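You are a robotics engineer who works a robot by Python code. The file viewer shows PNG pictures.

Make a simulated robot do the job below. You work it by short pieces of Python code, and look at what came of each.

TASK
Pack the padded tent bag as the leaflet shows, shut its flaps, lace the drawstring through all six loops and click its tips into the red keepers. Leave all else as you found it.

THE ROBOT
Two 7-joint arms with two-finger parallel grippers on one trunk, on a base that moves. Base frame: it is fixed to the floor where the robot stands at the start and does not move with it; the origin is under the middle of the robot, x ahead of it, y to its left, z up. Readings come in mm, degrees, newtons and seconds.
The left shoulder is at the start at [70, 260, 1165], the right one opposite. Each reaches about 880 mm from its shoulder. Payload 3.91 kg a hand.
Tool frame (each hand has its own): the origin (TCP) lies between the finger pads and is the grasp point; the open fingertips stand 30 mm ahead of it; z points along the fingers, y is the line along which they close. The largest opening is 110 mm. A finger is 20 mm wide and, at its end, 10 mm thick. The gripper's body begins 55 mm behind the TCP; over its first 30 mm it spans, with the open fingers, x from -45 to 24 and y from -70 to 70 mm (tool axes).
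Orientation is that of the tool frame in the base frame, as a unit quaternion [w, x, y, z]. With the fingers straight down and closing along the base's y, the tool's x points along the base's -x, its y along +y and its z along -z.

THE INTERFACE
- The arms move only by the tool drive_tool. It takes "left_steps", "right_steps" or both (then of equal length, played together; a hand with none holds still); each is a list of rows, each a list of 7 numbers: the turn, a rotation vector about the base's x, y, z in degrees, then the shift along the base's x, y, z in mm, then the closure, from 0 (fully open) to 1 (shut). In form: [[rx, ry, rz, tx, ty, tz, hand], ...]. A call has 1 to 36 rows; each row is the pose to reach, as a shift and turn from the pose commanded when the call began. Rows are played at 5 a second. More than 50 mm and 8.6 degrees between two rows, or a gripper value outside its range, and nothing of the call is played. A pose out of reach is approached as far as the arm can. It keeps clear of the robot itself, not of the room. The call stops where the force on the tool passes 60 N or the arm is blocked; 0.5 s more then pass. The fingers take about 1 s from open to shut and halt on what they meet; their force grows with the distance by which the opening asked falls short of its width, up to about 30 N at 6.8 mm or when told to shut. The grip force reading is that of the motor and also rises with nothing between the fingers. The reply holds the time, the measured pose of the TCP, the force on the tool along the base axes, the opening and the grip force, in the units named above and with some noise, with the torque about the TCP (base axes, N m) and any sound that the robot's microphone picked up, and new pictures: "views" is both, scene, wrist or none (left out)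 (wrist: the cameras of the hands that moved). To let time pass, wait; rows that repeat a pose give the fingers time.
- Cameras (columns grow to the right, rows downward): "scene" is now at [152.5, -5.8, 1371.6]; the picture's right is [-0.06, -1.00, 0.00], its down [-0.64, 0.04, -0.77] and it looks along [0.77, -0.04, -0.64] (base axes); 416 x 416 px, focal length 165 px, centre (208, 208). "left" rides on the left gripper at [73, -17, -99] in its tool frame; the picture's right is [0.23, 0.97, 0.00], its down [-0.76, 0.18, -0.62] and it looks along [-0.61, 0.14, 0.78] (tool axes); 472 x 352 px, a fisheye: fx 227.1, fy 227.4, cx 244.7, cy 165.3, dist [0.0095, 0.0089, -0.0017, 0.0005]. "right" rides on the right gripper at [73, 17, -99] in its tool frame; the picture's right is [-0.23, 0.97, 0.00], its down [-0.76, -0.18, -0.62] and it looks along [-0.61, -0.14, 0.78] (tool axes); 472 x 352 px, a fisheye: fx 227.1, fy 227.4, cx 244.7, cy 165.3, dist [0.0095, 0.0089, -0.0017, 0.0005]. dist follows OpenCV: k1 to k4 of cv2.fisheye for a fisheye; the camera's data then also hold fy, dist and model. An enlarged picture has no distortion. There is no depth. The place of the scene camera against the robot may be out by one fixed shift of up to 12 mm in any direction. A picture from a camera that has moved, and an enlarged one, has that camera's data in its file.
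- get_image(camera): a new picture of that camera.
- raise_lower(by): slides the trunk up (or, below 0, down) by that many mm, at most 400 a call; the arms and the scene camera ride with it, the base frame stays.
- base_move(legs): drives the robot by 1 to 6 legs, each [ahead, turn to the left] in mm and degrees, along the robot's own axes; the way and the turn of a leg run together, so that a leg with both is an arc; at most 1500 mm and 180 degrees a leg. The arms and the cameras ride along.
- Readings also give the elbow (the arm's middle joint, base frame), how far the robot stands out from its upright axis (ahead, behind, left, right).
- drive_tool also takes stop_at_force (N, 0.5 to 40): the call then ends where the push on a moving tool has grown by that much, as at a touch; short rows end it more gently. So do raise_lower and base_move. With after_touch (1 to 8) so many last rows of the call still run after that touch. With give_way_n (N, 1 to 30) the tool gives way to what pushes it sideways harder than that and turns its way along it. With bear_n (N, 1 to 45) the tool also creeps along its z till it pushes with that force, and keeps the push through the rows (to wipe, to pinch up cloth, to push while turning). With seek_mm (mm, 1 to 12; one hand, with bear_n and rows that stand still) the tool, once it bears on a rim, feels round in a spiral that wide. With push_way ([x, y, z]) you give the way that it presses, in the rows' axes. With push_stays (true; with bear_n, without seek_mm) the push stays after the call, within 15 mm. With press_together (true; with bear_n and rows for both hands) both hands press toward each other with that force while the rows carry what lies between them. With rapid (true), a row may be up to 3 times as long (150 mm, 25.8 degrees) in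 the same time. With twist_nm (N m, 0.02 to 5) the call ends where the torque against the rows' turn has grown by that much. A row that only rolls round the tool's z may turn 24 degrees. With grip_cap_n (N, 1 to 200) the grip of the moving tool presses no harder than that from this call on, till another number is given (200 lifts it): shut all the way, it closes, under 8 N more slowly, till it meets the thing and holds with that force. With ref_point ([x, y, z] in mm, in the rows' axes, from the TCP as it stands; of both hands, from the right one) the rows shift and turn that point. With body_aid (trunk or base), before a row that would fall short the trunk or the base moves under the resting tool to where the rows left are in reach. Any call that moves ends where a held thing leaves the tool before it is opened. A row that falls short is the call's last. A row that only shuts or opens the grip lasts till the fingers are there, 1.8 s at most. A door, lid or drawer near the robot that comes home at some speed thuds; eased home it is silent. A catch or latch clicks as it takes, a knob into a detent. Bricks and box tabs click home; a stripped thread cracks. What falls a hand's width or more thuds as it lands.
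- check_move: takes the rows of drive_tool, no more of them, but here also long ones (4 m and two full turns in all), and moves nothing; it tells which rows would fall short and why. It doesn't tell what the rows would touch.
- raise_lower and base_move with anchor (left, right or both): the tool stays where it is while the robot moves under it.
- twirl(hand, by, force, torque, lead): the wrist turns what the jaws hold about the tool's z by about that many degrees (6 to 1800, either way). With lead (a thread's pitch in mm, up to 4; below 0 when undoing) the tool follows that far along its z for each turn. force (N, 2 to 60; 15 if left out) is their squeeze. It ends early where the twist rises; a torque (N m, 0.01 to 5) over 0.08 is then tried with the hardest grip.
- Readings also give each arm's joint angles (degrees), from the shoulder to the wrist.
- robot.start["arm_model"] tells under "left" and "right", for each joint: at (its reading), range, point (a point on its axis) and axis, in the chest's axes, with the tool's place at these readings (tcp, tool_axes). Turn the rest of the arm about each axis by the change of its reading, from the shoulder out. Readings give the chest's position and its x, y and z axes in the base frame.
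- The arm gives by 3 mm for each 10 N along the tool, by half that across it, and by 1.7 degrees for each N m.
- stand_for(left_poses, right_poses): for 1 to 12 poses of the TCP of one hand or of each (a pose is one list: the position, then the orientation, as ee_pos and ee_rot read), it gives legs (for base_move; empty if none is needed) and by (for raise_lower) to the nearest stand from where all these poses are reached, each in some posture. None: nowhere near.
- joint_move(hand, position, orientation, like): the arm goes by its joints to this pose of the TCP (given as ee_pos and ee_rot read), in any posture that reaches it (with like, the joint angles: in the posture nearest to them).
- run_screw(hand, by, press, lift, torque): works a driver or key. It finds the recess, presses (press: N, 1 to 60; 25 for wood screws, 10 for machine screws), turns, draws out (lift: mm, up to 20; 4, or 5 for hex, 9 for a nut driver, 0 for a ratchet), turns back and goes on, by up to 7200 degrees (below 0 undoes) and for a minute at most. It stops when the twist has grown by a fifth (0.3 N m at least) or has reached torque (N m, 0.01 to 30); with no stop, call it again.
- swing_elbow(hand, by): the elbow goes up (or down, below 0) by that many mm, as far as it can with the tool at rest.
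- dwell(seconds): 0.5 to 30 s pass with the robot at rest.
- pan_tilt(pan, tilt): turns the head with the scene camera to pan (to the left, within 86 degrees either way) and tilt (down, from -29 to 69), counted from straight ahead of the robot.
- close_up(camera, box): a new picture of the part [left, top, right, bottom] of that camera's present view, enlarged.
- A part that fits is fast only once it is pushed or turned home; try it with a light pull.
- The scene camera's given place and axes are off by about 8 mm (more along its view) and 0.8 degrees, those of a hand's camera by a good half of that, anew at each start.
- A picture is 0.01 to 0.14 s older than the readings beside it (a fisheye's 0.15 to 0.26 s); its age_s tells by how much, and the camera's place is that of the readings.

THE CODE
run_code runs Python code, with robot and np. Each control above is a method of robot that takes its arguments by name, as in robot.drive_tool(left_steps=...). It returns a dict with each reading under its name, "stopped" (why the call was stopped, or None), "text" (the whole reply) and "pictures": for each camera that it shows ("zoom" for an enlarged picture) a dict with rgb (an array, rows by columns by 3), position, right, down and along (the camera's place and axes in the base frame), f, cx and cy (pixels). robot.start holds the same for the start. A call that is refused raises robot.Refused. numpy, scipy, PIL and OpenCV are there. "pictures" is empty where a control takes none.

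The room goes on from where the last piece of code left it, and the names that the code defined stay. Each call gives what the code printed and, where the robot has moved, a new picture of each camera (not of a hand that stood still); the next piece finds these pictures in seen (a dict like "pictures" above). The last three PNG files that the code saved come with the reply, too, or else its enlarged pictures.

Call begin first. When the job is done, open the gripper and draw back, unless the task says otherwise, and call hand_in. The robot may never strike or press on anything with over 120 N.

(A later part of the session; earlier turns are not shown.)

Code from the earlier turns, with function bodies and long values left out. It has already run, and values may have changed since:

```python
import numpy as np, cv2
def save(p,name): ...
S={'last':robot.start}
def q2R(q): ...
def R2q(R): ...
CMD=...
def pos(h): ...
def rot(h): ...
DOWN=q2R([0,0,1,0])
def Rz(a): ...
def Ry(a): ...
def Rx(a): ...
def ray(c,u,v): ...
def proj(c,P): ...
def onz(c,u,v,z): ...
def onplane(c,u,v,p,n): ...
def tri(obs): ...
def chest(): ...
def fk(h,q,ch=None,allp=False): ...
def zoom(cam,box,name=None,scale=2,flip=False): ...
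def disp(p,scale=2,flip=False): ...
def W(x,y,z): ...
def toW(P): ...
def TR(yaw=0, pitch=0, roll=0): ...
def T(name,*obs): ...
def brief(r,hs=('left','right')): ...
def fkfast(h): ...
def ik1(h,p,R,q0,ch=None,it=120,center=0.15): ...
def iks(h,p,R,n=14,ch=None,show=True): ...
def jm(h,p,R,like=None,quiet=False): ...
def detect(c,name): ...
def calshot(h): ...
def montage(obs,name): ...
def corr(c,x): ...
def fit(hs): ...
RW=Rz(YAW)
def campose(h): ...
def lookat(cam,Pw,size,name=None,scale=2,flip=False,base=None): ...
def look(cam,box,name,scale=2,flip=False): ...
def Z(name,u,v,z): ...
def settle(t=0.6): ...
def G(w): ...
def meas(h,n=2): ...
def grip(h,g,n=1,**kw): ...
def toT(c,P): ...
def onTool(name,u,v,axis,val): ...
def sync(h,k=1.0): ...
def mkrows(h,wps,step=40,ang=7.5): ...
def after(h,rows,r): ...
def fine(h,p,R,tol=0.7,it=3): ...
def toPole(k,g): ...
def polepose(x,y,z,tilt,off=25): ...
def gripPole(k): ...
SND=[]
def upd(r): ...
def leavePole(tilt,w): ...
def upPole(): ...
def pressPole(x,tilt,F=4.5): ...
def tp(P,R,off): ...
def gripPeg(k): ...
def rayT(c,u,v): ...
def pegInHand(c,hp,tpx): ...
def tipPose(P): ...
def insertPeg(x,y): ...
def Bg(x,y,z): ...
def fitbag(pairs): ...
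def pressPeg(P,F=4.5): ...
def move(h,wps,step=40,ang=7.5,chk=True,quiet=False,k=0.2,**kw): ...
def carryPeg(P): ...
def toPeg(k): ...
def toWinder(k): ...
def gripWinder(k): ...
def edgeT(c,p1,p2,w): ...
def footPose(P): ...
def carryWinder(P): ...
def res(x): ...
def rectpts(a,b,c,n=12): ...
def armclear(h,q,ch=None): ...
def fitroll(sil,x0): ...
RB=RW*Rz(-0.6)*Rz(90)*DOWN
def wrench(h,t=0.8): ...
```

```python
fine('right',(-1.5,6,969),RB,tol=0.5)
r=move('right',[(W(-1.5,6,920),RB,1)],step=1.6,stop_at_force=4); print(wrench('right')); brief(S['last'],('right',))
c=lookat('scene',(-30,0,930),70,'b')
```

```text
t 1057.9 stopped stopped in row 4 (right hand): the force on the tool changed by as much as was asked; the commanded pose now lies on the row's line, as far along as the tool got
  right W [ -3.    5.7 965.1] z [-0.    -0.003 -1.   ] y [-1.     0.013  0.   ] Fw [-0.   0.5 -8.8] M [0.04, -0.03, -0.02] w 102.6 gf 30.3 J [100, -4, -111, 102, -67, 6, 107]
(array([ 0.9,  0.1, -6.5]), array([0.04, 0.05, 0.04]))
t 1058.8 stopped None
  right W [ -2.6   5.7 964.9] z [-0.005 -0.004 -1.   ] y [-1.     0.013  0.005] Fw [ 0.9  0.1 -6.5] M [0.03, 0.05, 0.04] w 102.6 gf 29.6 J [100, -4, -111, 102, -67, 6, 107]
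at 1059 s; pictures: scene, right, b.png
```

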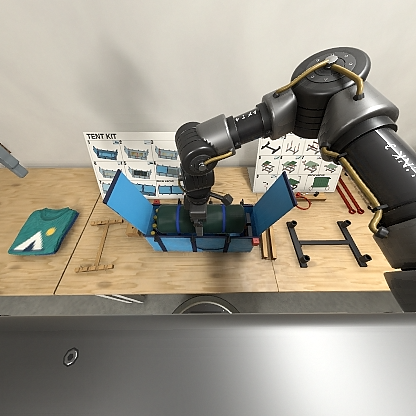

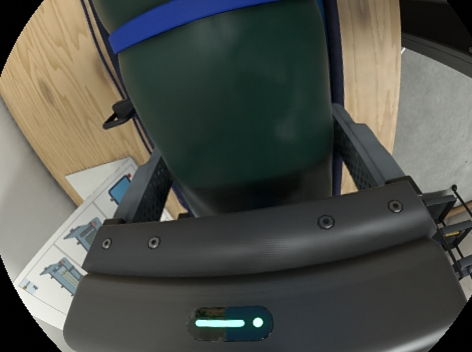

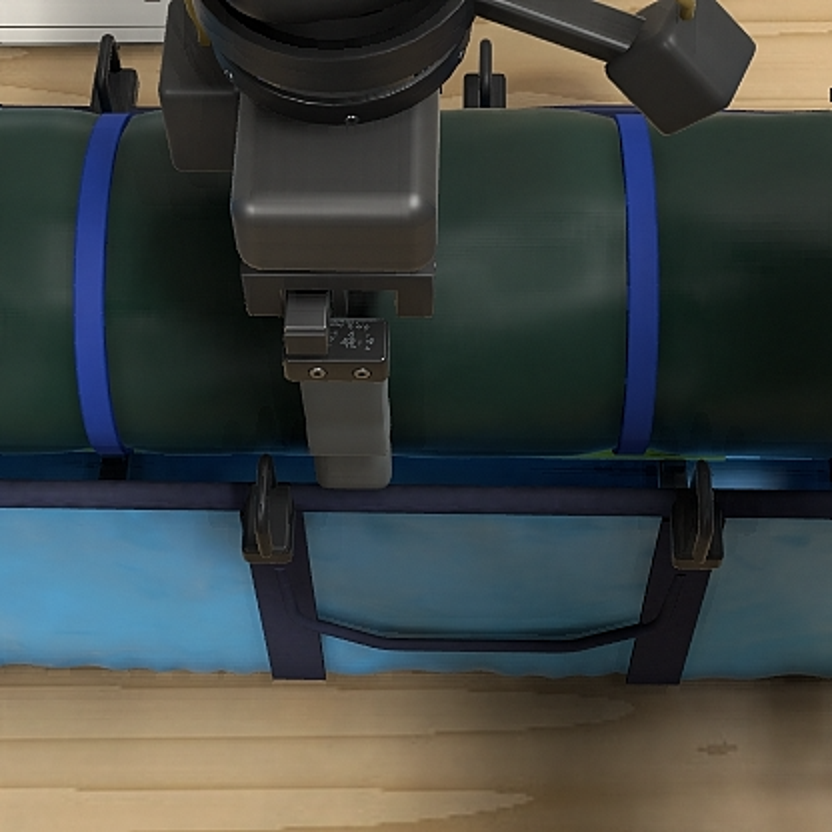

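```python
sync('right')
move('right',[(W(-0.5,6,1065),RB,1),(W(150,-70,1065),RB,1)],step=15,quiet=True)
r=upd(robot.base_move(legs=[[100,0]])); sync('left'); sync('right'); print(toW(r['chest position'])); brief(r,('right',))
RT=TR(90)
move('right',[(W(245,-72,1000),RT,1),(W(245,-72,900),RT,1)],step=12); print(np.round(toW(S['last']['right_elbow'])),armclear('right',S['last']['right_joint angles']))
r=move('right',[(W(245,-72,850),RT,1)],step=2,stop_at_force=6); print(wrench('right')); print(armclear('right',S['last']['right_joint angles']))
```

```text
[-331.37289292  -11.19752829 1263.1       ]
t 1064.9 stopped None
  right W [ 248.7  -70.1 1065. ] z [ 0.006  0.005 -1.   ] y [-1.     0.015 -0.006] Fw [ 0.   0.2 -7.4] M [0.0, 0.0, -0.03] w 102.6 gf 29.5 J [112, 2, -118, 78, -67, 27, 78]
t 1068.3 stopped None
  right W [245.9 -73.1 900.4] z [-0.002 -0.001 -1.   ] y [-1.    -0.004  0.002] Fw [ 0.4  0.7 -8.4] M [0.02, 0.01, -0.01] w 102.6 gf 30.0 J [95, 0, -124, 72, -59, 14, 75]
[ 118. -242. 1278.] {'flapL': 288, 'flapR': 78, 'leafL': 106, 'leafR': 144, 'bag': 147}
t 1073.5 stopped stopped in row 23 (right hand): the force on the tool changed by as much as was asked; the commanded pose now lies on the row's line, as far along as the tool got
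  right W [245.4 -72.2 860.5] z [-0.002 -0.001 -1.   ] y [-1.    -0.004  0.002] Fw [-1.3  0.2 -4.9] M [-0.07, 0.04, 0.07] w 102.6 gf 29.6 J [89, -2, -126, 67, -56, 13, 73]
(array([-1.1, -0. , -4.8]), array([0.02, 0.09, 0.02]))
{'flapL': 276, 'flapR': 59, 'leafL': 101, 'leafR': 142, 'bag': 128}
at 1074 s; pictures: scene, right, left
```

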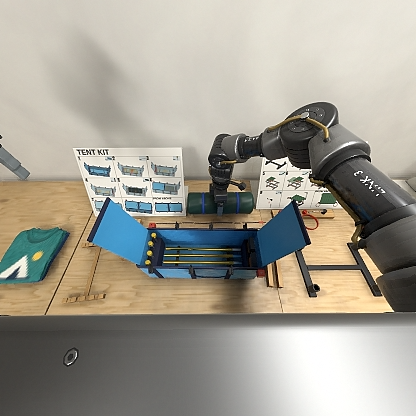

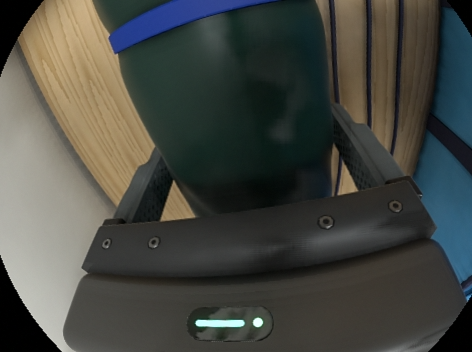

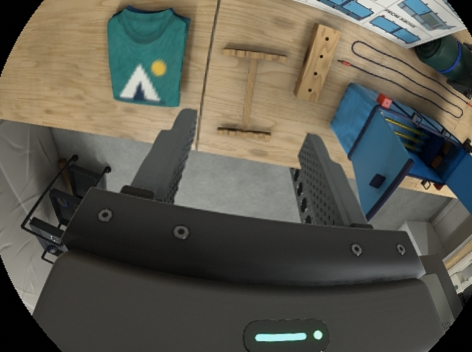

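```python
move('right',[(CMD['right']['p']+[0,0,-1.2],None,1)],quiet=True,k=0); print(wrench('right'))
for z in (876,886,894):
    grip('right',0,2)
    move('right',[(W(245.4,-76,z),RT,0)],step=4,quiet=True); fine('right',(245.4,-76,z),RT)
    grip('right',1,3); print(z,wrench('right',1.5),S['last']['right_width'],toW(pos('right')))
c=lookat('scene',(245,-72,860),110,'b')
```

```text
(array([-1.3, -0.6, -2. ]), array([-0.  ,  0.07,  0.03]))
t 1077.1 stopped None
  right W [245.  -71.3 861.9] z [ 0. -0. -1.] y [-1.    -0.006  0.   ] Fw [-0.  -0.3 -0.8] M [0.04, -0.03, -0.01] w 109.8 gf 0.0 J [90, -2, -126, 67, -56, 12, 73]
t 1085.3 stopped None
  right W [245.8 -75.1 876.6] z [-0.004 -0.001 -1.   ] y [-1.    -0.     0.004] Fw [0.8 0.1 0. ] M [-0.02, 0.04, 0.01] w 102.0 gf 30.1 J [91, 0, -124, 69, -58, 13, 73]
876 (array([ 0.2, -0.4,  0.2]), array([-0.03,  0.07, -0.01])) 102.0 [245.78715032 -75.0571751  876.6       ]
t 1088.2 stopped None
  right W [246.5 -76.6 875.5] z [ 0.005 -0.003 -1.   ] y [-1.    -0.002 -0.005] Fw [-0.7 -0.   0.1] M [0.01, -0.01, -0.03] w 109.6 gf 0.0 J [91, 0, -124, 69, -58, 12, 73]
t 1096.2 stopped None
  right W [246.1 -77.2 885. ] z [ 0.     0.003 -1.   ] y [-1.     0.003 -0.   ] Fw [ 3.4 -0.3  0.9] M [0.0, -0.16, 0.02] w 98.6 gf 30.2 J [92, 0, -124, 70, -58, 12, 73]
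886 (array([ 2.4, -0.8,  0.1]), array([-0.04, -0.17,  0.  ])) 98.6 [246.08527193 -77.22076552 885.        ]
t 1098.5 stopped None
  right W [245.9 -77.1 884.3] z [-0.001  0.002 -1.   ] y [-1.     0.003  0.001] Fw [ 0.1  0.3 -0.2] M [0.0, -0.02, -0.01] w 110.1 gf 0.1 J [92, 0, -124, 70, -58, 12, 73]
t 1105.8 stopped None
  right W [245.5 -75.8 893.8] z [ 0.004  0.001 -1.   ] y [-1.     0.004 -0.004] Fw [ 0.9 -0.2 -0.1] M [0.0, -0.12, 0.04] w 90.7 gf 30.0 J [93, 1, -123, 71, -59, 12, 74]
894 (array([ 1.5, -1.1,  0.4]), array([-0.01, -0.11, -0.01])) 90.7 [245.4764246  -75.82101378 893.8       ]
at 1107 s; pictures: scene, right, b.png
```

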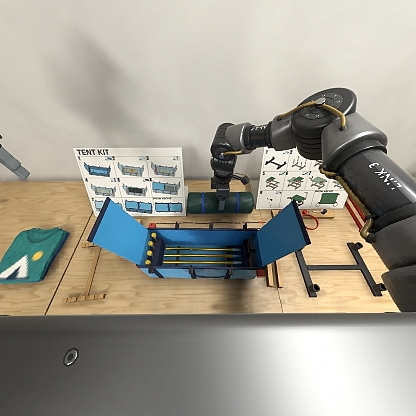

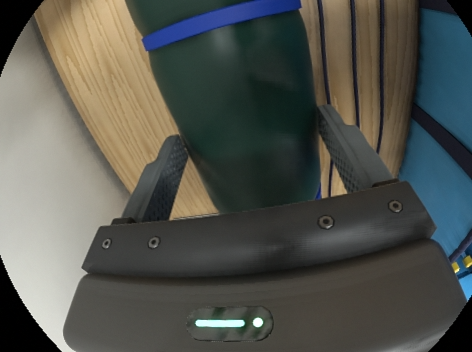

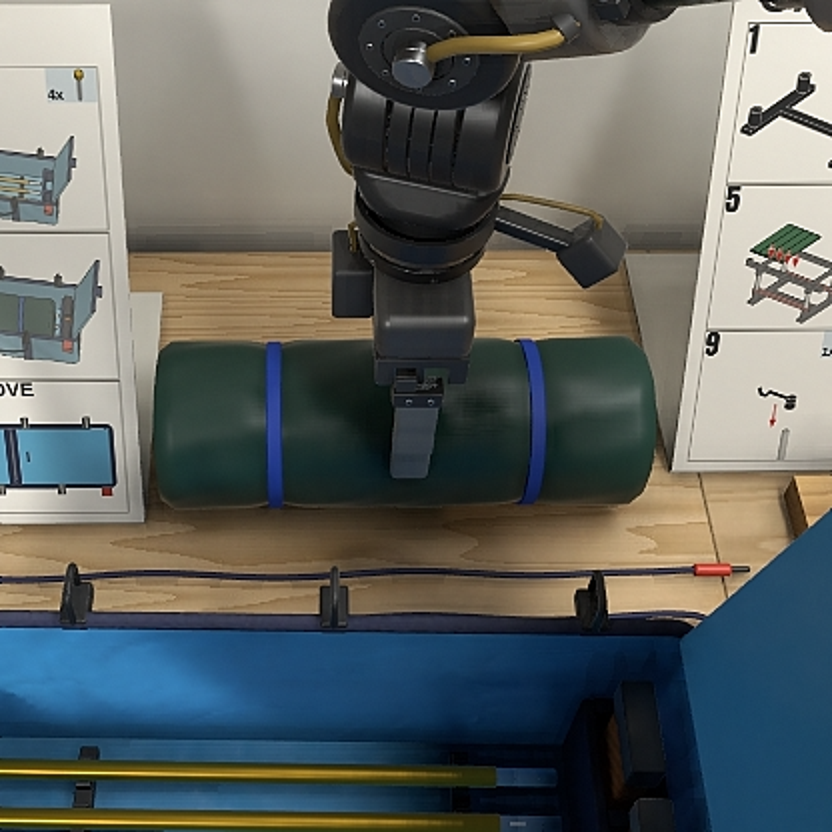

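```python
r=move('right',[(CMD['right']['p']+[0,0,8],None,1)],step=1.5,k=0)
for i in range(5): print(wrench('right',4),S['last']['right_width'],np.round(toW(pos('right')),1))
```

```text
t 1108.9 stopped None
  right W [246.8 -76.  898.2] z [ 0.003 -0.    -1.   ] y [-1.     0.004 -0.003] Fw [-0.  -0.1 -7.9] M [0.0, 0.05, -0.03] w 90.4 gf 28.6 J [93, 1, -123, 72, -60, 13, 74]
(array([-1.1, -0.4, -7.5]), array([0.05, 0.  , 0.  ])) 90.3 [246.7 -76.1 898.1]
(array([ 0.6,  0. , -7.6]), array([0.04, 0.  , 0.03])) 90.3 [246.7 -76.1 898.1]
(array([-0.5,  0.2, -7. ]), array([ 0.01, -0.03, -0.02])) 90.3 [246.7 -76.1 898.1]
(array([ 0.8, -0.5, -7.7]), array([ 0.03, -0.01, -0.03])) 90.3 [246.7 -76.1 898.1]
(array([ 0.6,  0.1, -6.8]), array([-0.02, -0.04, -0.01])) 90.3 [246.7 -76.1 898.1]
at 1129 s; pictures: scene, right
```

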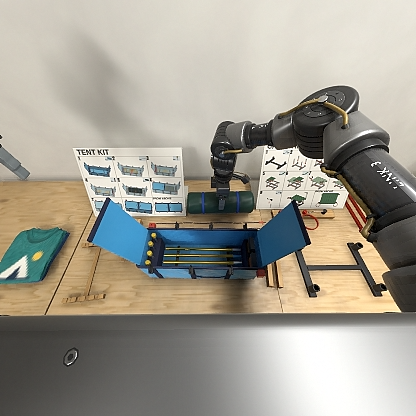

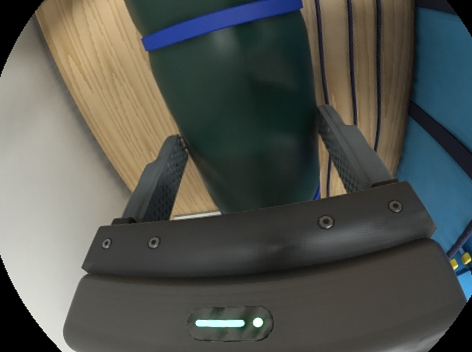

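```python
p0=CMD['right']['p'].copy()
r=move('right',[(p0+RW.apply(d),None,1) for d in [(0,0,10),(15,0,3),(-15,0,10),(0,15,3),(0,-15,10),(0,0,4)]],step=20,k=0)
print(wrench('right',1),S['last']['right_width'])
rows=mkrows('right',[(W(245,-76,1075),RT,1),(W(0,2,1075),RT,1),(W(0,2,915),RT,1)],step=20)
print(robot.check_move(right_steps=rows)['text'])
for P in [(0,2,1075),(0,2,918)]:
    q,e,m,el=ik1('right',W(*P),RT,S['last']['right_joint angles']); print(P,np.round(q),round(e),np.round(toW(el)),armclear('right',q))
```

```text
t 1131.3 stopped None
  right W [245.3 -75.7 905.1] z [ 0.003 -0.003 -1.   ] y [-1.     0.004 -0.003] Fw [-0.3  0.3 -6.7] M [0.11, 0.01, 0.0] w 89.4 gf 26.6 J [94, 1, -122, 72, -61, 13, 74]
(array([-0.7, -0.9, -6.7]), array([0.13, 0.  , 0.01])) 89.4
every row is in reach
(0, 2, 1075) [ 118.   -5. -102.  124.  -62.   15.  131.] 0 [  74. -204. 1438.] {'flapL': 221, 'flapR': 149, 'leafL': 289, 'leafR': 380, 'bag': 230}
(0, 2, 918) [  93.   -9. -113.  117.  -67.   -7.  124.] 0 [ 110. -182. 1277.] {'flapL': 172, 'flapR': 83, 'leafL': 239, 'leafR': 241, 'bag': 73}
at 1132 s; pictures: scene, right
```

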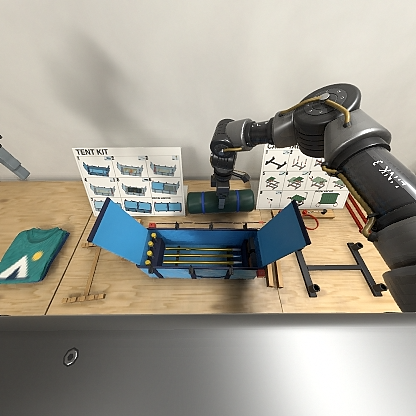

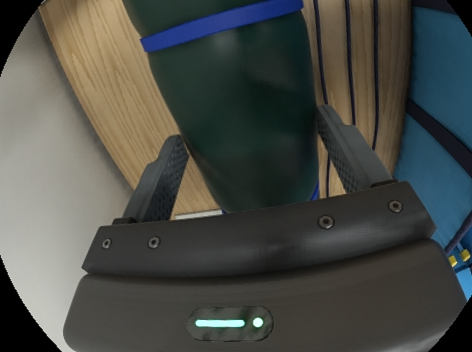

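```python
r=move('right',[(W(245.5,-76,890),RT,1)],step=1.5,stop_at_force=6); print(wrench('right'))
grip('right',G(107),2)
fine('right',(244.5,-76,889.8),RT,tol=0.6)
grip('right',1,3)
r=move('right',[(CMD['right']['p']+[0,0,12],None,1)],step=1.5,k=0); print(wrench('right',2),S['last']['right_width'])
p0=CMD['right']['p'].copy()
r=move('right',[(p0+RW.apply(d),None,1) for d in [(0,0,10),(15,0,3),(-15,0,10),(0,15,3),(0,-15,10),(0,0,4)]],step=20,k=0)
print(wrench('right',1),S['last']['right_width'])
c=lookat('scene',(245,-72,860),110,'b')
```

```text
t 1134.7 stopped stopped in row 10 (right hand): the force on the tool changed by as much as was asked; the commanded pose now lies on the row's line, as far along as the tool got
  right W [247.5 -76.9 895.9] z [-0.003 -0.005 -1.   ] y [-1.     0.004  0.003] Fw [-0.3 -0.1 -5.9] M [0.01, 0.08, 0.03] w 89.7 gf 25.2 J [93, 0, -123, 71, -60, 13, 73]
(array([-1.2, -0.8, -3.5]), array([ 0.02,  0.13, -0.02]))
t 1136.2 stopped None
  right W [247.3 -76.5 895.9] z [-0.003 -0.005 -1.   ] y [-1.     0.004  0.003] Fw [-0.3  1.3 -0.5] M [-0.01, -0.03, -0.01] w 107.1 gf 0.0 J [93, 0, -123, 71, -60, 13, 73]
t 1143.0 stopped None
  right W [244.5 -76.1 888.9] z [ 0.007 -0.005 -1.   ] y [-1.    -0.004 -0.007] Fw [ 2.  -0.7  0.7] M [-0.01, -0.18, 0.0] w 94.9 gf 30.3 J [92, 0, -123, 71, -59, 12, 73]
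t 1144.9 stopped None
  right W [243.4 -75.7 899.4] z [ 0.001 -0.007 -1.   ] y [-1.    -0.004 -0.001] Fw [ 0.8  0.2 -7.8] M [0.01, 0.01, -0.05] w 94.8 gf 29.8 J [93, 1, -122, 72, -60, 12, 73]
(array([ 0.1, -0.7, -8. ]), array([-0.02,  0.01, -0.02])) 94.8
t 1149.3 stopped None
  right W [242.3 -74.6 902.8] z [ 0.001 -0.007 -1.   ] y [-1.    -0.006 -0.001] Fw [-0.1  0.6 -8. ] M [0.02, -0.02, -0.03] w 94.8 gf 30.4 J [93, 1, -122, 72, -61, 12, 73]
(array([-0.5,  1. , -8.3]), array([ 0.01,  0.01, -0.04])) 94.8
at 1150 s; pictures: scene, right, b.png
```

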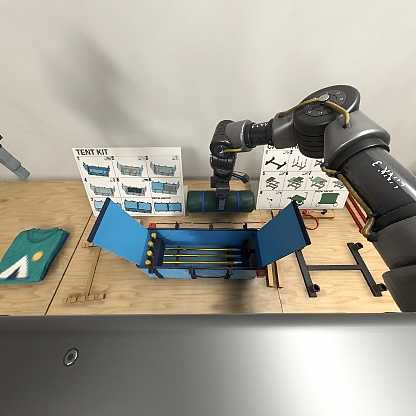

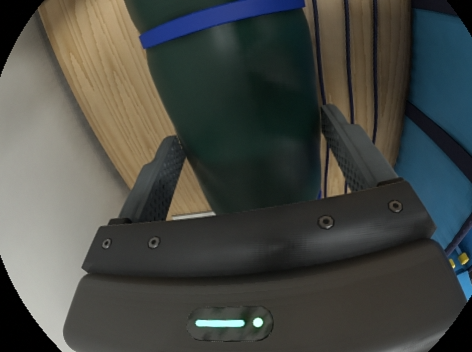

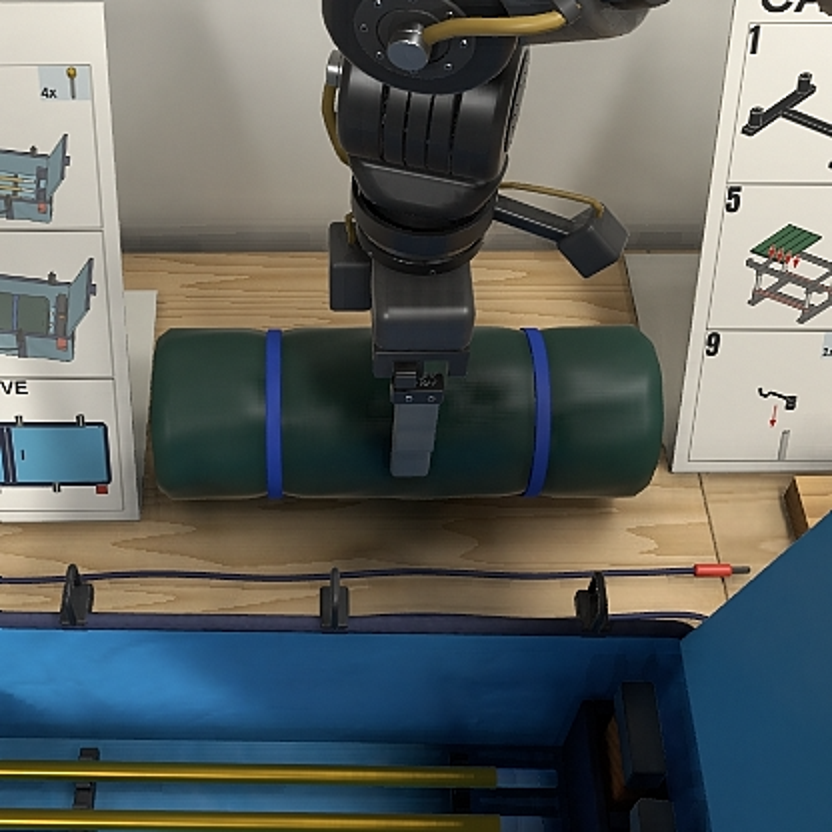

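```python
RB=RW*Rz(-0.6)*Rz(90)*DOWN
move('right',[(W(235,-78,915),RT,1)],step=4,quiet=True)
move('right',[(W(215,-72,1075),RT,1)],step=7); assert S['last']['right_width']>94
move('right',[(W(120,-20,1075),RB,1),(W(-0.6,2,1075),RB,1)],step=8); assert S['last']['right_width']>94
move('right',[(W(-0.6,2,985),RB,1)],step=5,stop_at_force=5); print(wrench('right'))
c=lookat('scene',(0,0,930),150,'b'); c=look('right',[100,0,400,260],'a')
```

```text
t 1157.5 stopped None
  right W [ 215.   -70.4 1074. ] z [ 0.001 -0.007 -1.   ] y [-1.    -0.004 -0.001] Fw [ 0.5  0.5 -7.5] M [0.02, 0.01, -0.01] w 94.8 gf 29.5 J [111, 5, -111, 87, -72, 21, 81]
t 1164.0 stopped None
  right W [  -1.     2.2 1073.5] z [ 0.001 -0.007 -1.   ] y [-1.     0.013 -0.001] Fw [-1.1  0.2 -7.5] M [-0.03, -0.02, 0.0] w 94.8 gf 29.4 J [114, -5, -98, 124, -69, 14, 131]
t 1168.0 stopped None
  right W [ -1.2   1.8 984.9] z [ 0.001 -0.007 -1.   ] y [-1.     0.013 -0.001] Fw [ 0.5 -0.2 -8.1] M [-0.03, 0.0, 0.02] w 94.8 gf 29.8 J [103, -8, -108, 121, -67, 1, 129]
(array([ 0.3,  0.4, -7.8]), array([ 0.02, -0.  , -0.01]))
at 1169 s; pictures: scene, right, b.png, a.png
```

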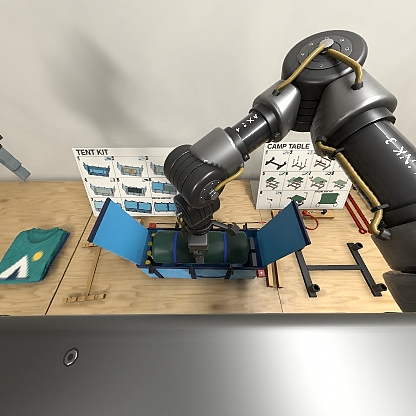

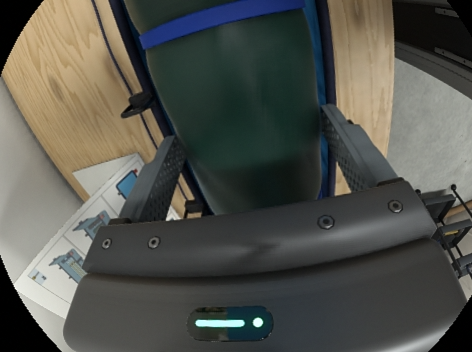

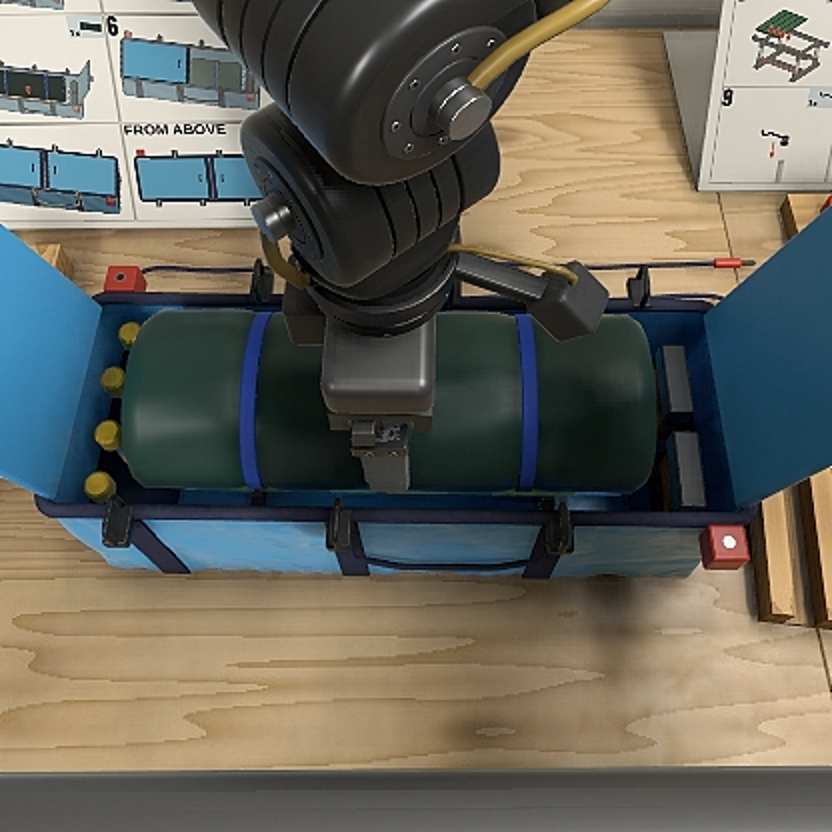

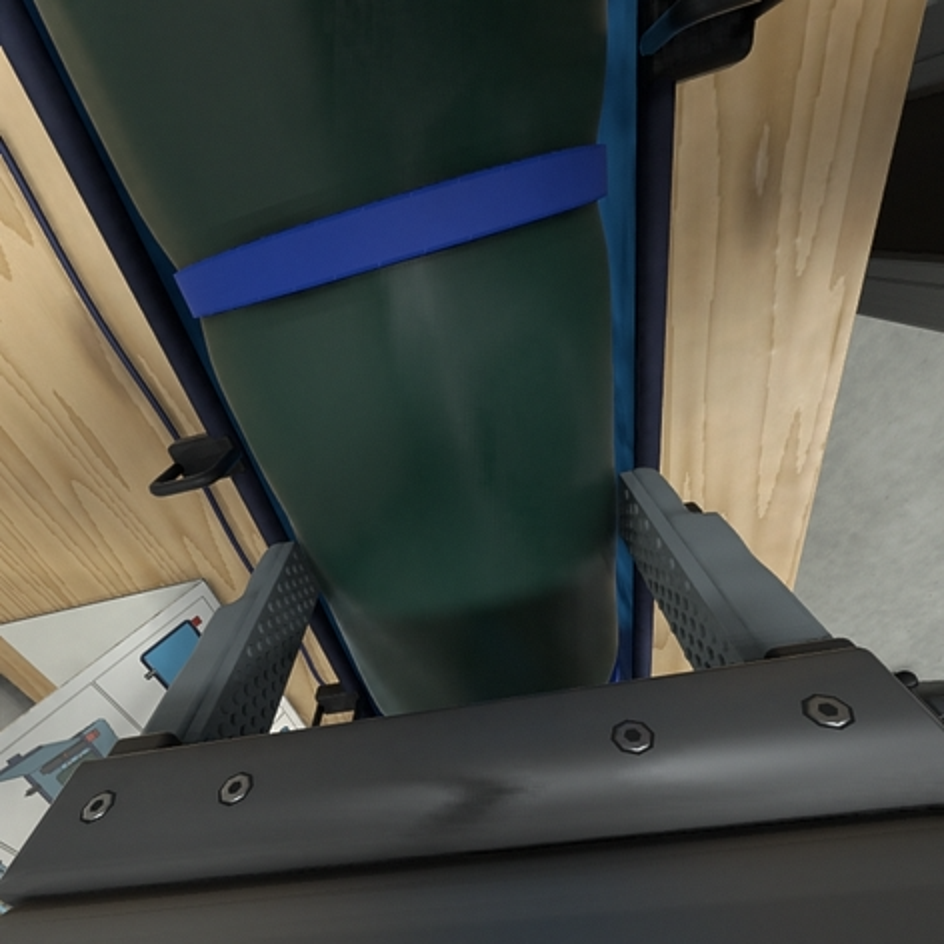

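```python
print([Z('a',*p,928) for p in [(150,250),(255,470),(638,200),(636,440)]])
fine('right',(-0.3,2,975),RB,tol=0.5)
r=move('right',[(W(-0.3,2,942),RB,1)],step=2,stop_at_force=4)
if not r['stopped']:
    fine('right',(-0.3,2,941),RB,tol=0.5)
    r=move('right',[(W(-0.3,2,908),RB,1)],step=1,stop_at_force=4)
print(wrench('right')); brief(S['last'],('right',))
c=lookat('scene',(0,0,930),150,'b')
```

```text
[array([ 59.7, -83.2, 928. ]), array([ 62., -22., 928.]), array([-64.2, -62. , 928. ]), array([-62.9,  -1. , 928. ])]
t 1178.5 stopped None
  right W [  1.   2. 942.] z [-0.003  0.    -1.   ] y [-1.     0.011  0.003] Fw [ 0.3 -0.1 -8.1] M [0.02, -0.01, 0.01] w 94.8 gf 29.1 J [97, -9, -112, 118, -66, -4, 125]
t 1186.7 stopped stopped in row 7 (right hand): the force on the tool changed by as much as was asked; the commanded pose now lies on the row's line, as far along as the tool got
  right W [  0.1   3.9 936.3] z [ 0.006 -0.    -1.   ] y [-1.     0.013 -0.006] Fw [ 0.8 -0.6 -7.9] M [0.01, 0.0, -0.02] w 94.8 gf 30.0 J [98, -9, -113, 118, -65, -5, 126]
(array([-0.4,  0.6, -7.9]), array([-0.02,  0.  ,  0.01]))
t 1187.7 stopped None
  right W [ -0.    3.9 936.3] z [ 0.006  0.002 -1.   ] y [-1.     0.013 -0.006] Fw [-0.4  0.6 -7.9] M [-0.02, 0.0, 0.01] w 94.8 gf 30.3 J [97, -9, -113, 118, -65, -5, 126]
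at 1188 s; pictures: scene, right, b.png
```

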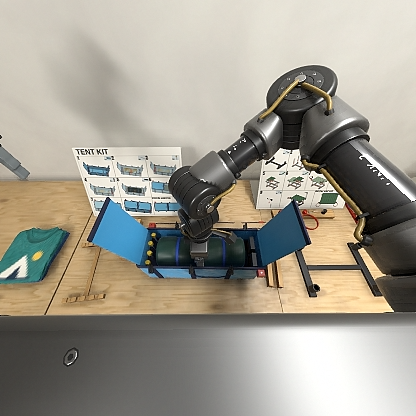

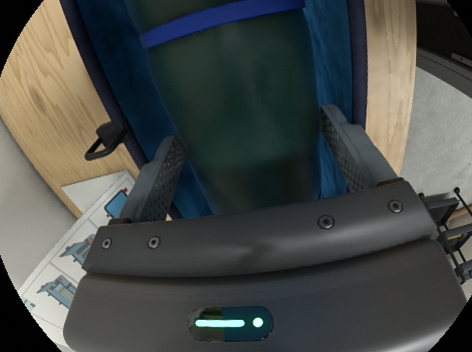

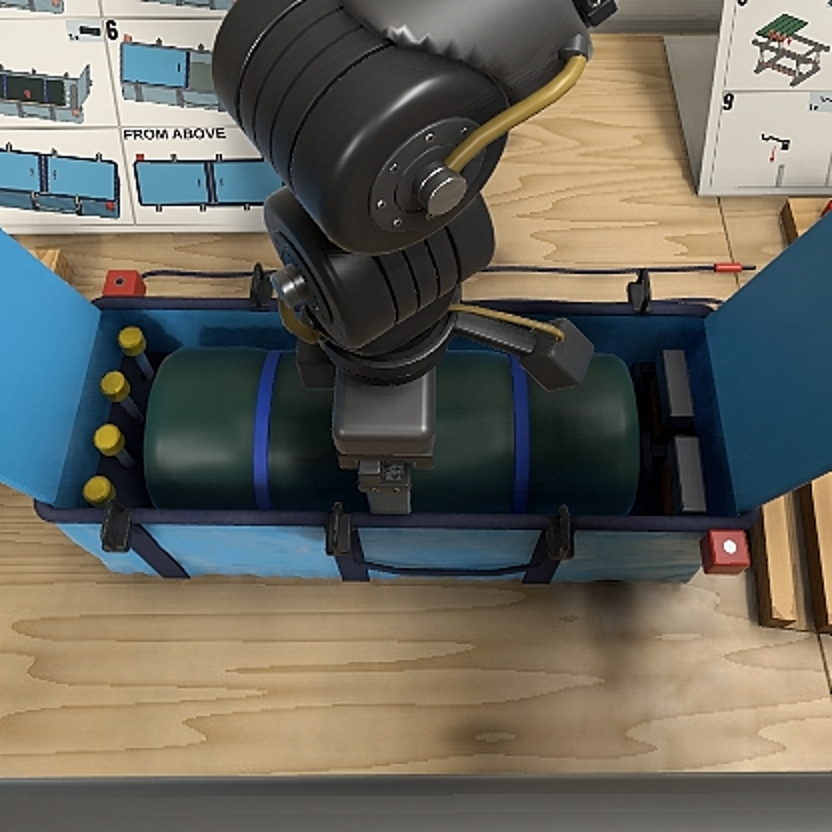

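```python
for i in range(3):
    move('right',[(CMD['right']['p']+[0,0,-1.0],None,1)],quiet=True,k=0); f,m=wrench('right'); print(np.round(toW(pos('right')),1),f,m,S['last']['right_width'])
    if f[2]>-4.5: break
```

```text
[  0.1   3.9 936.3] [ 0.1  0.3 -7.7] [0.   0.   0.01] 94.8
[  0.1   4.  935.8] [-0.7 -0.5 -3. ] [0.01 0.21 0.02] 94.8
at 1190 s; pictures: scene
```

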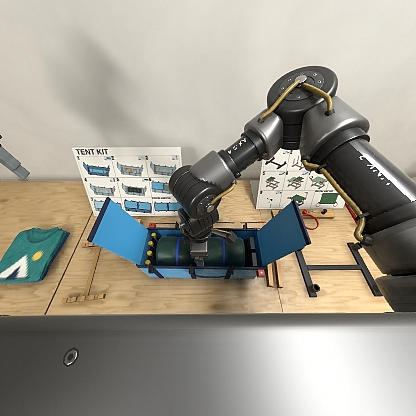

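```python
move('right',[(CMD['right']['p']+RW.apply([0,0,3.5]),None,1),(CMD['right']['p']+RW.apply([1.3,0,3.5]),None,1)],quiet=True,k=0); print(wrench('right'),np.round(toW(pos('right')),1))
for i in range(6):
    move('right',[(CMD['right']['p']+[0,0,-1.2],None,1)],quiet=True,k=0); f,m=wrench('right'); print(np.round(toW(pos('right')),1),f,m,S['last']['right_width'])
    if f[2]>-4.5: break
```

```text
(array([-0.4,  0.2, -7.9]), array([0.  , 0.01, 0.01])) [  0.9   2.5 938.4]
[ -0.5   2.1 936.8] [-0.5  0.5 -7.2] [-0.02 -0.02 -0.01] 94.8
[ -0.6   1.9 936.1] [ 0.8 -0.1 -7.4] [ 0.01  0.03 -0.04] 94.8
[  1.4   3.2 934.5] [ 0.2 -1.2 -4.2] [-0.01 -0.22 -0.05] 94.8
at 1196 s; pictures: scene
```

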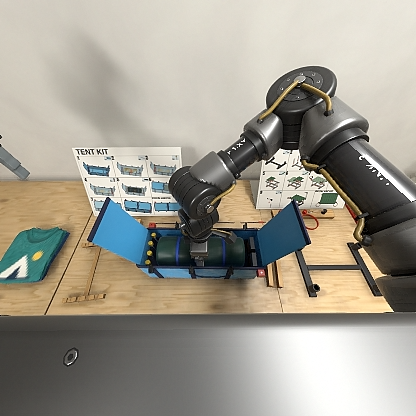

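```python
move('right',[(CMD['right']['p']+[0,0,10],None,1)],step=3,quiet=True); sync('right')
move('right',[(W(0,2,1075),RB,1)],step=6); assert S['last']['right_width']>94
move('right',[(W(120,-20,1075),RB,1),(W(225,-85,1075),RT,1)],step=8,quiet=True)
move('right',[(W(240,-85,905),RT,1)],step=7,quiet=True)
r=move('right',[(W(240,-85,882),RT,1)],step=1.2,stop_at_force=6); print(wrench('right'))
x0,y0,z0=toW(pos('right'))
grip('right',G(107),2)
fine('right',(x0,y0,893.0),RT,tol=0.6)
grip('right',1,3)
r=move('right',[(CMD['right']['p']+[0,0,12],None,1)],step=1.5,k=0); print(wrench('right',2),S['last']['right_width'])
p0=CMD['right']['p'].copy()
r=move('right',[(p0+RW.apply(d),None,1) for d in [(0,0,10),(10,0,3),(-10,0,10),(0,10,3),(0,-10,10),(0,0,4)]],step=10,k=0)
print(wrench('right',1),S['last']['right_width'])
```

```text
t 1202.3 stopped None
  right W [   0.9    1.5 1073.5] z [-0.004  0.002 -1.   ] y [-1.     0.013  0.004] Fw [-0.3 -0.6 -7.9] M [0.02, -0.02, -0.03] w 94.8 gf 29.5 J [113, -4, -98, 124, -69, 14, 130]
t 1219.0 stopped stopped in row 17 (right hand): the force on the tool changed by as much as was asked; the commanded pose now lies on the row's line, as far along as the tool got
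  right W [240.4 -84.9 889. ] z [-0.003 -0.003 -1.   ] y [-1.     0.001  0.003] Fw [-0.6 -0.4 -4.9] M [-0.03, 0.08, -0.04] w 94.9 gf 30.0 J [93, 2, -124, 74, -58, 12, 75]
(array([ 0.6,  0.1, -4.6]), array([ 0.01,  0.07, -0.01]))
t 1220.5 stopped None
  right W [239.5 -83.7 889.5] z [-0.003 -0.003 -1.   ] y [-1.     0.001  0.003] Fw [ 0.  -0.5 -0.1] M [-0.01, 0.0, 0.03] w 106.6 gf 0.2 J [93, 2, -124, 74, -58, 12, 75]
t 1228.2 stopped None
  right W [240.4 -84.5 894. ] z [-0.001  0.002 -1.   ] y [-1.    -0.003  0.001] Fw [-1.5  2.  -0.3] M [0.0, 0.09, 0.01] w 91.4 gf 29.8 J [93, 2, -123, 74, -59, 12, 74]
t 1230.1 stopped None
  right W [241.2 -84.  905.5] z [ 0.     0.003 -1.   ] y [-1.    -0.003 -0.   ] Fw [-0.5 -0.  -7.5] M [0.02, 0.01, 0.03] w 91.4 gf 29.6 J [95, 3, -122, 76, -60, 12, 75]
(array([ 0.8, -0. , -7.6]), array([ 0.02, -0.03, -0.01])) 91.4
t 1235.3 stopped None
  right W [242.  -83.7 909.7] z [ 0.     0.003 -1.   ] y [-1.    -0.003 -0.   ] Fw [ 0.5  1.2 -7.8] M [0.01, 0.0, 0.03] w 91.4 gf 30.2 J [95, 3, -121, 76, -61, 12, 75]
(array([-0.6, -0.1, -8. ]), array([ 0.02, -0.01, -0.01])) 91.4
at 1236 s; pictures: scene, right
```

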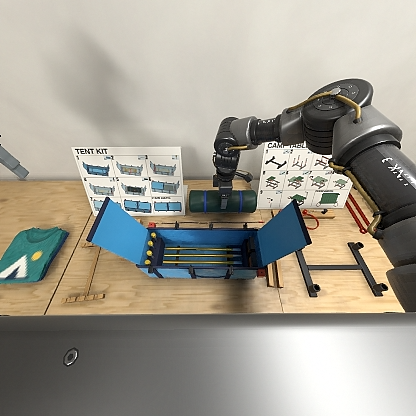

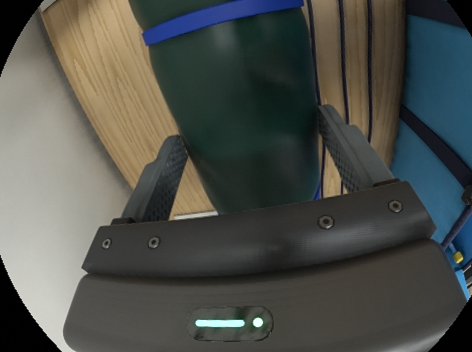

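```python
move('right',[(W(235,-82,925),RT,1)],step=4,quiet=True)
move('right',[(W(215,-72,1080),RT,1)],step=6); assert S['last']['right_width']>90.5
move('right',[(W(120,-20,1080),RB,1)],step=6,quiet=True); move('right',[(W(0.5,2,1080),RB,1)],step=6); assert S['last']['right_width']>90.5
r=move('right',[(W(0.5,2,985),RB,1)],step=4,stop_at_force=5); assert not r['stopped']
r=move('right',[(W(0.5,2,946),RB,1)],step=2,stop_at_force=4); assert not r['stopped']
fine('right',(0.6,2,943),RB,tol=0.6)
r=move('right',[(W(0.6,2,911),RB,1)],step=1,stop_at_force=4)
print(wrench('right')); brief(S['last'],('right',))
```

```text
t 1244.1 stopped None
  right W [ 216.4  -71.1 1080.1] z [ 0.003 -0.    -1.   ] y [-1.    -0.004 -0.003] Fw [-0.4 -0.6 -7.4] M [-0.04, -0.01, -0.02] w 91.4 gf 30.2 J [112, 6, -112, 87, -71, 23, 81]
t 1253.1 stopped None
  right W [   0.2    3.6 1081.2] z [ 0.002  0.001 -1.   ] y [-1.     0.015 -0.002] Fw [-0.1  0.  -8.3] M [0.0, 0.03, -0.02] w 91.4 gf 29.8 J [116, -4, -98, 124, -68, 16, 131]
t 1258.3 stopped None
  right W [ -0.7   3.7 985. ] z [ 0.002  0.001 -1.   ] y [-1.     0.015 -0.002] Fw [-0.4  0.2 -7.2] M [-0.04, 0.01, 0.05] w 91.4 gf 30.0 J [104, -8, -108, 122, -66, 2, 129]
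t 1262.7 stopped None
  right W [  0.5   2.8 947.4] z [ 0.002  0.001 -1.   ] y [-1.     0.015 -0.002] Fw [-0.4  0.8 -7.4] M [-0.02, 0.0, 0.02] w 91.4 gf 29.6 J [99, -9, -112, 119, -65, -3, 127]
t 1274.3 stopped stopped in row 28 (right hand): the force on the tool changed by as much as was asked; the commanded pose now lies on the row's line, as far along as the tool got
  right W [  0.8   1.6 917.6] z [-0.001  0.002 -1.   ] y [-1.     0.013  0.001] Fw [-0.8 -0.8 -7.5] M [0.01, -0.04, 0.03] w 91.3 gf 29.8 J [96, -9, -115, 117, -64, -6, 125]
(array([ 0.3, -0.6, -7.3]), array([0.  , 0.03, 0.01]))
t 1275.2 stopped None
  right W [ -0.1   1.8 916.2] z [-0.001  0.002 -1.   ] y [-1.     0.013  0.001] Fw [ 0.3 -0.6 -7.3] M [0.0, 0.03, 0.01] w 91.3 gf 29.8 J [96, -10, -115, 117, -64, -6, 125]
at 1275 s; pictures: scene, right
```

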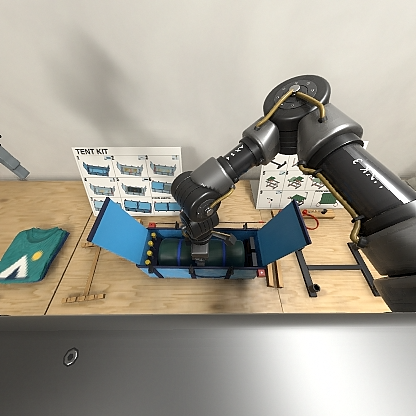

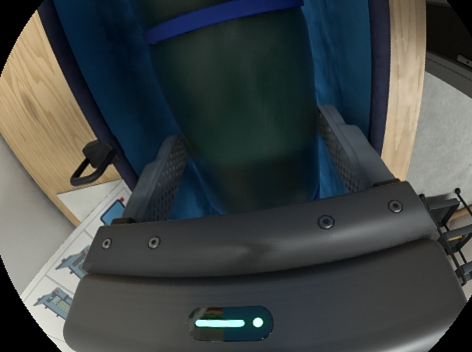

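```python
for i in range(5):
    move('right',[(CMD['right']['p']+[0,0,-0.9],None,1)],quiet=True,k=0); f,m=wrench('right'); print(np.round(toW(pos('right')),1),f,m,S['last']['right_width'])
    if f[2]>-3: break
```

```text
[ -0.4   1.9 916.2] [ 0.2 -1.  -6.1] [-0.02 -0.08  0.03] 91.3
[ -0.2   1.9 916.2] [ 0.3 -0.5 -3. ] [-0.03  0.   -0.01] 91.3
[ -0.2   2.  916.2] [-0.4 -0.7  0. ] [-0.03  0.02  0.01] 91.3
at 1279 s; pictures: scene
```

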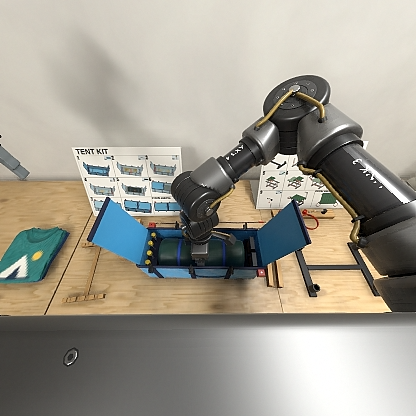

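```python
grip('right',G(93.6),3); print(wrench('right'))
r=move('right',[(CMD['right']['p']+[0,0,25],None,None)],step=1.5,stop_at_force=4)
r=move('right',[(CMD['right']['p']+[0,0,45],None,None)],step=4,stop_at_force=4)
move('right',[(W(40,-20,1120),TR(150),0)],quiet=True)
r=upd(robot.base_move(legs=[[-115,0]])); sync('left'); sync('right'); print(toW(r['chest position']))
move('right',[(W(20,-30,1150),TR(180),0)],quiet=True); settle()
c=lookat('right',(0,0,900),300,'a'); c=lookat('scene',(0,0,930),190,'b'); print(SND[-3:])
```

```text
t 1281.2 stopped None
  right W [  0.3   1.3 916. ] z [-0.003  0.    -1.   ] y [-1.     0.014  0.003] Fw [-1.4 -0.   1.4] M [0.01, 0.04, -0.01] w 92.5 gf 0.4 J [96, -9, -115, 117, -64, -6, 124]
(array([-2.1, -0.9,  0.3]), array([-0.03, -0.04,  0.02]))
t 1283.5 stopped stopped in row 5 (right hand): the force on the tool changed by as much as was asked; the commanded pose now lies on the row's line, as far along as the tool got
  right W [  2.5   0.8 919.6] z [-0.004 -0.001 -1.   ] y [-1.     0.013  0.004] Fw [-0.1  0.4 -0.5] M [0.01, 0.01, 0.01] w 92.3 gf 0.1 J [96, -9, -115, 116, -64, -6, 124]
t 1284.6 stopped stopped in row 3 (right hand): the force on the tool changed by as much as was asked; the commanded pose now lies on the row's line, as far along as the tool got
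  right W [  1.9   1.5 921.3] z [ 0.005 -0.003 -1.   ] y [-1.     0.014 -0.005] Fw [-0.6 -0.4  0.4] M [0.0, 0.0, -0.04] w 90.6 gf 0.0 J [96, -10, -115, 117, -65, -6, 125]
[-446.7866452   -11.64000269 1266.9       ]
[(473.6, 'heard: snap'), (491.9, 'heard: pop'), (529.2, 'heard: snap')]
at 1297 s; pictures: scene, right, left, a.png, b.png
```

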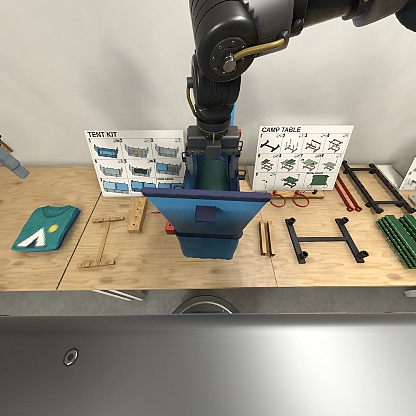

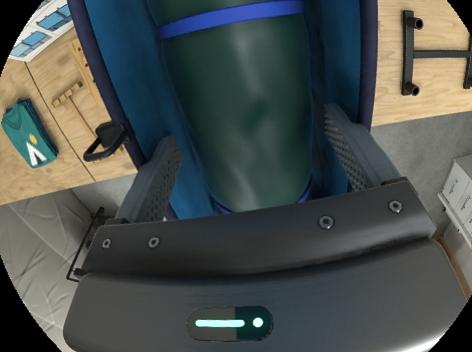

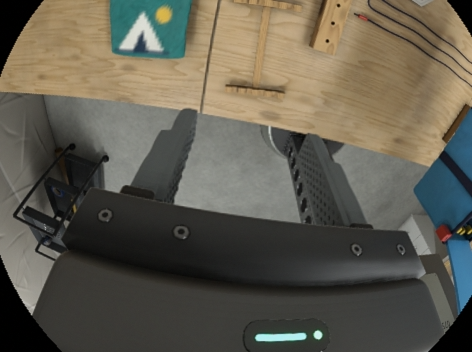

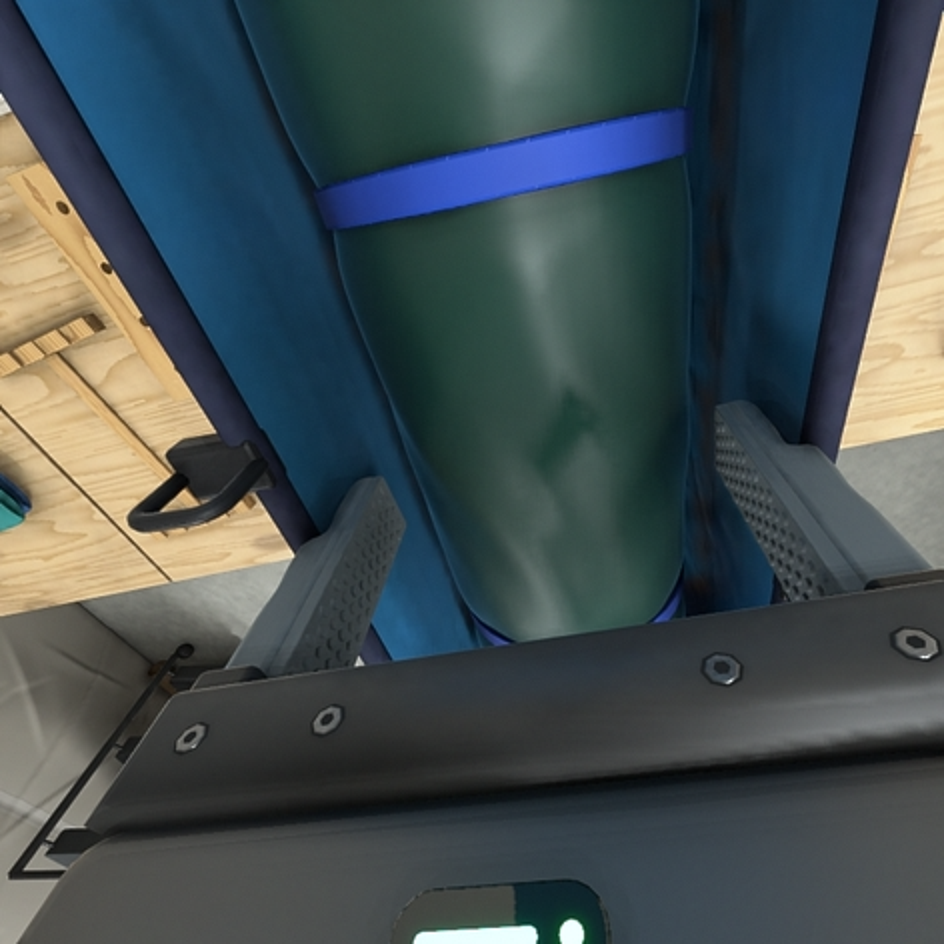

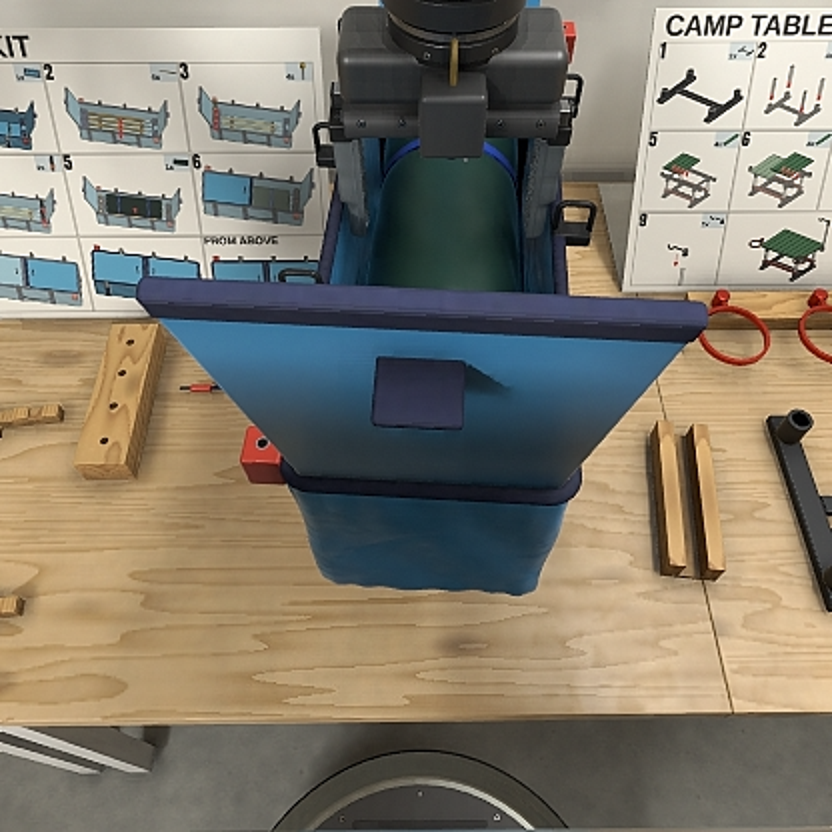

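```python
print(wrench('right')); brief(S['last'],('right',)); print(np.round(toW(S['last']['right_elbow'])),CMD['right']['g'])
c=lookat('left',(20,-30,1080),200,'a')
print([onTool('a',0,0,0,0)] if False else '')
c=look('right',[0,0,472,352],'b')
```

```text
(array([ -1.1,  -1.3, -14.1]), array([-0.02, -0.05,  0.02]))
t 1299.5 stopped None
  right W [  19.2  -30.9 1147.5] z [ 0. -0. -1.] y [-0.001 -1.     0.   ] Fw [ -1.1  -1.3 -14.1] M [-0.01, -0.05, 0.02] w 98.7 gf 0.0 J [124, 3, -109, 102, -66, 30, 10]
[ -57. -261. 1469.] 0.0
at 1301 s; pictures: scene, a.png, b.png
```

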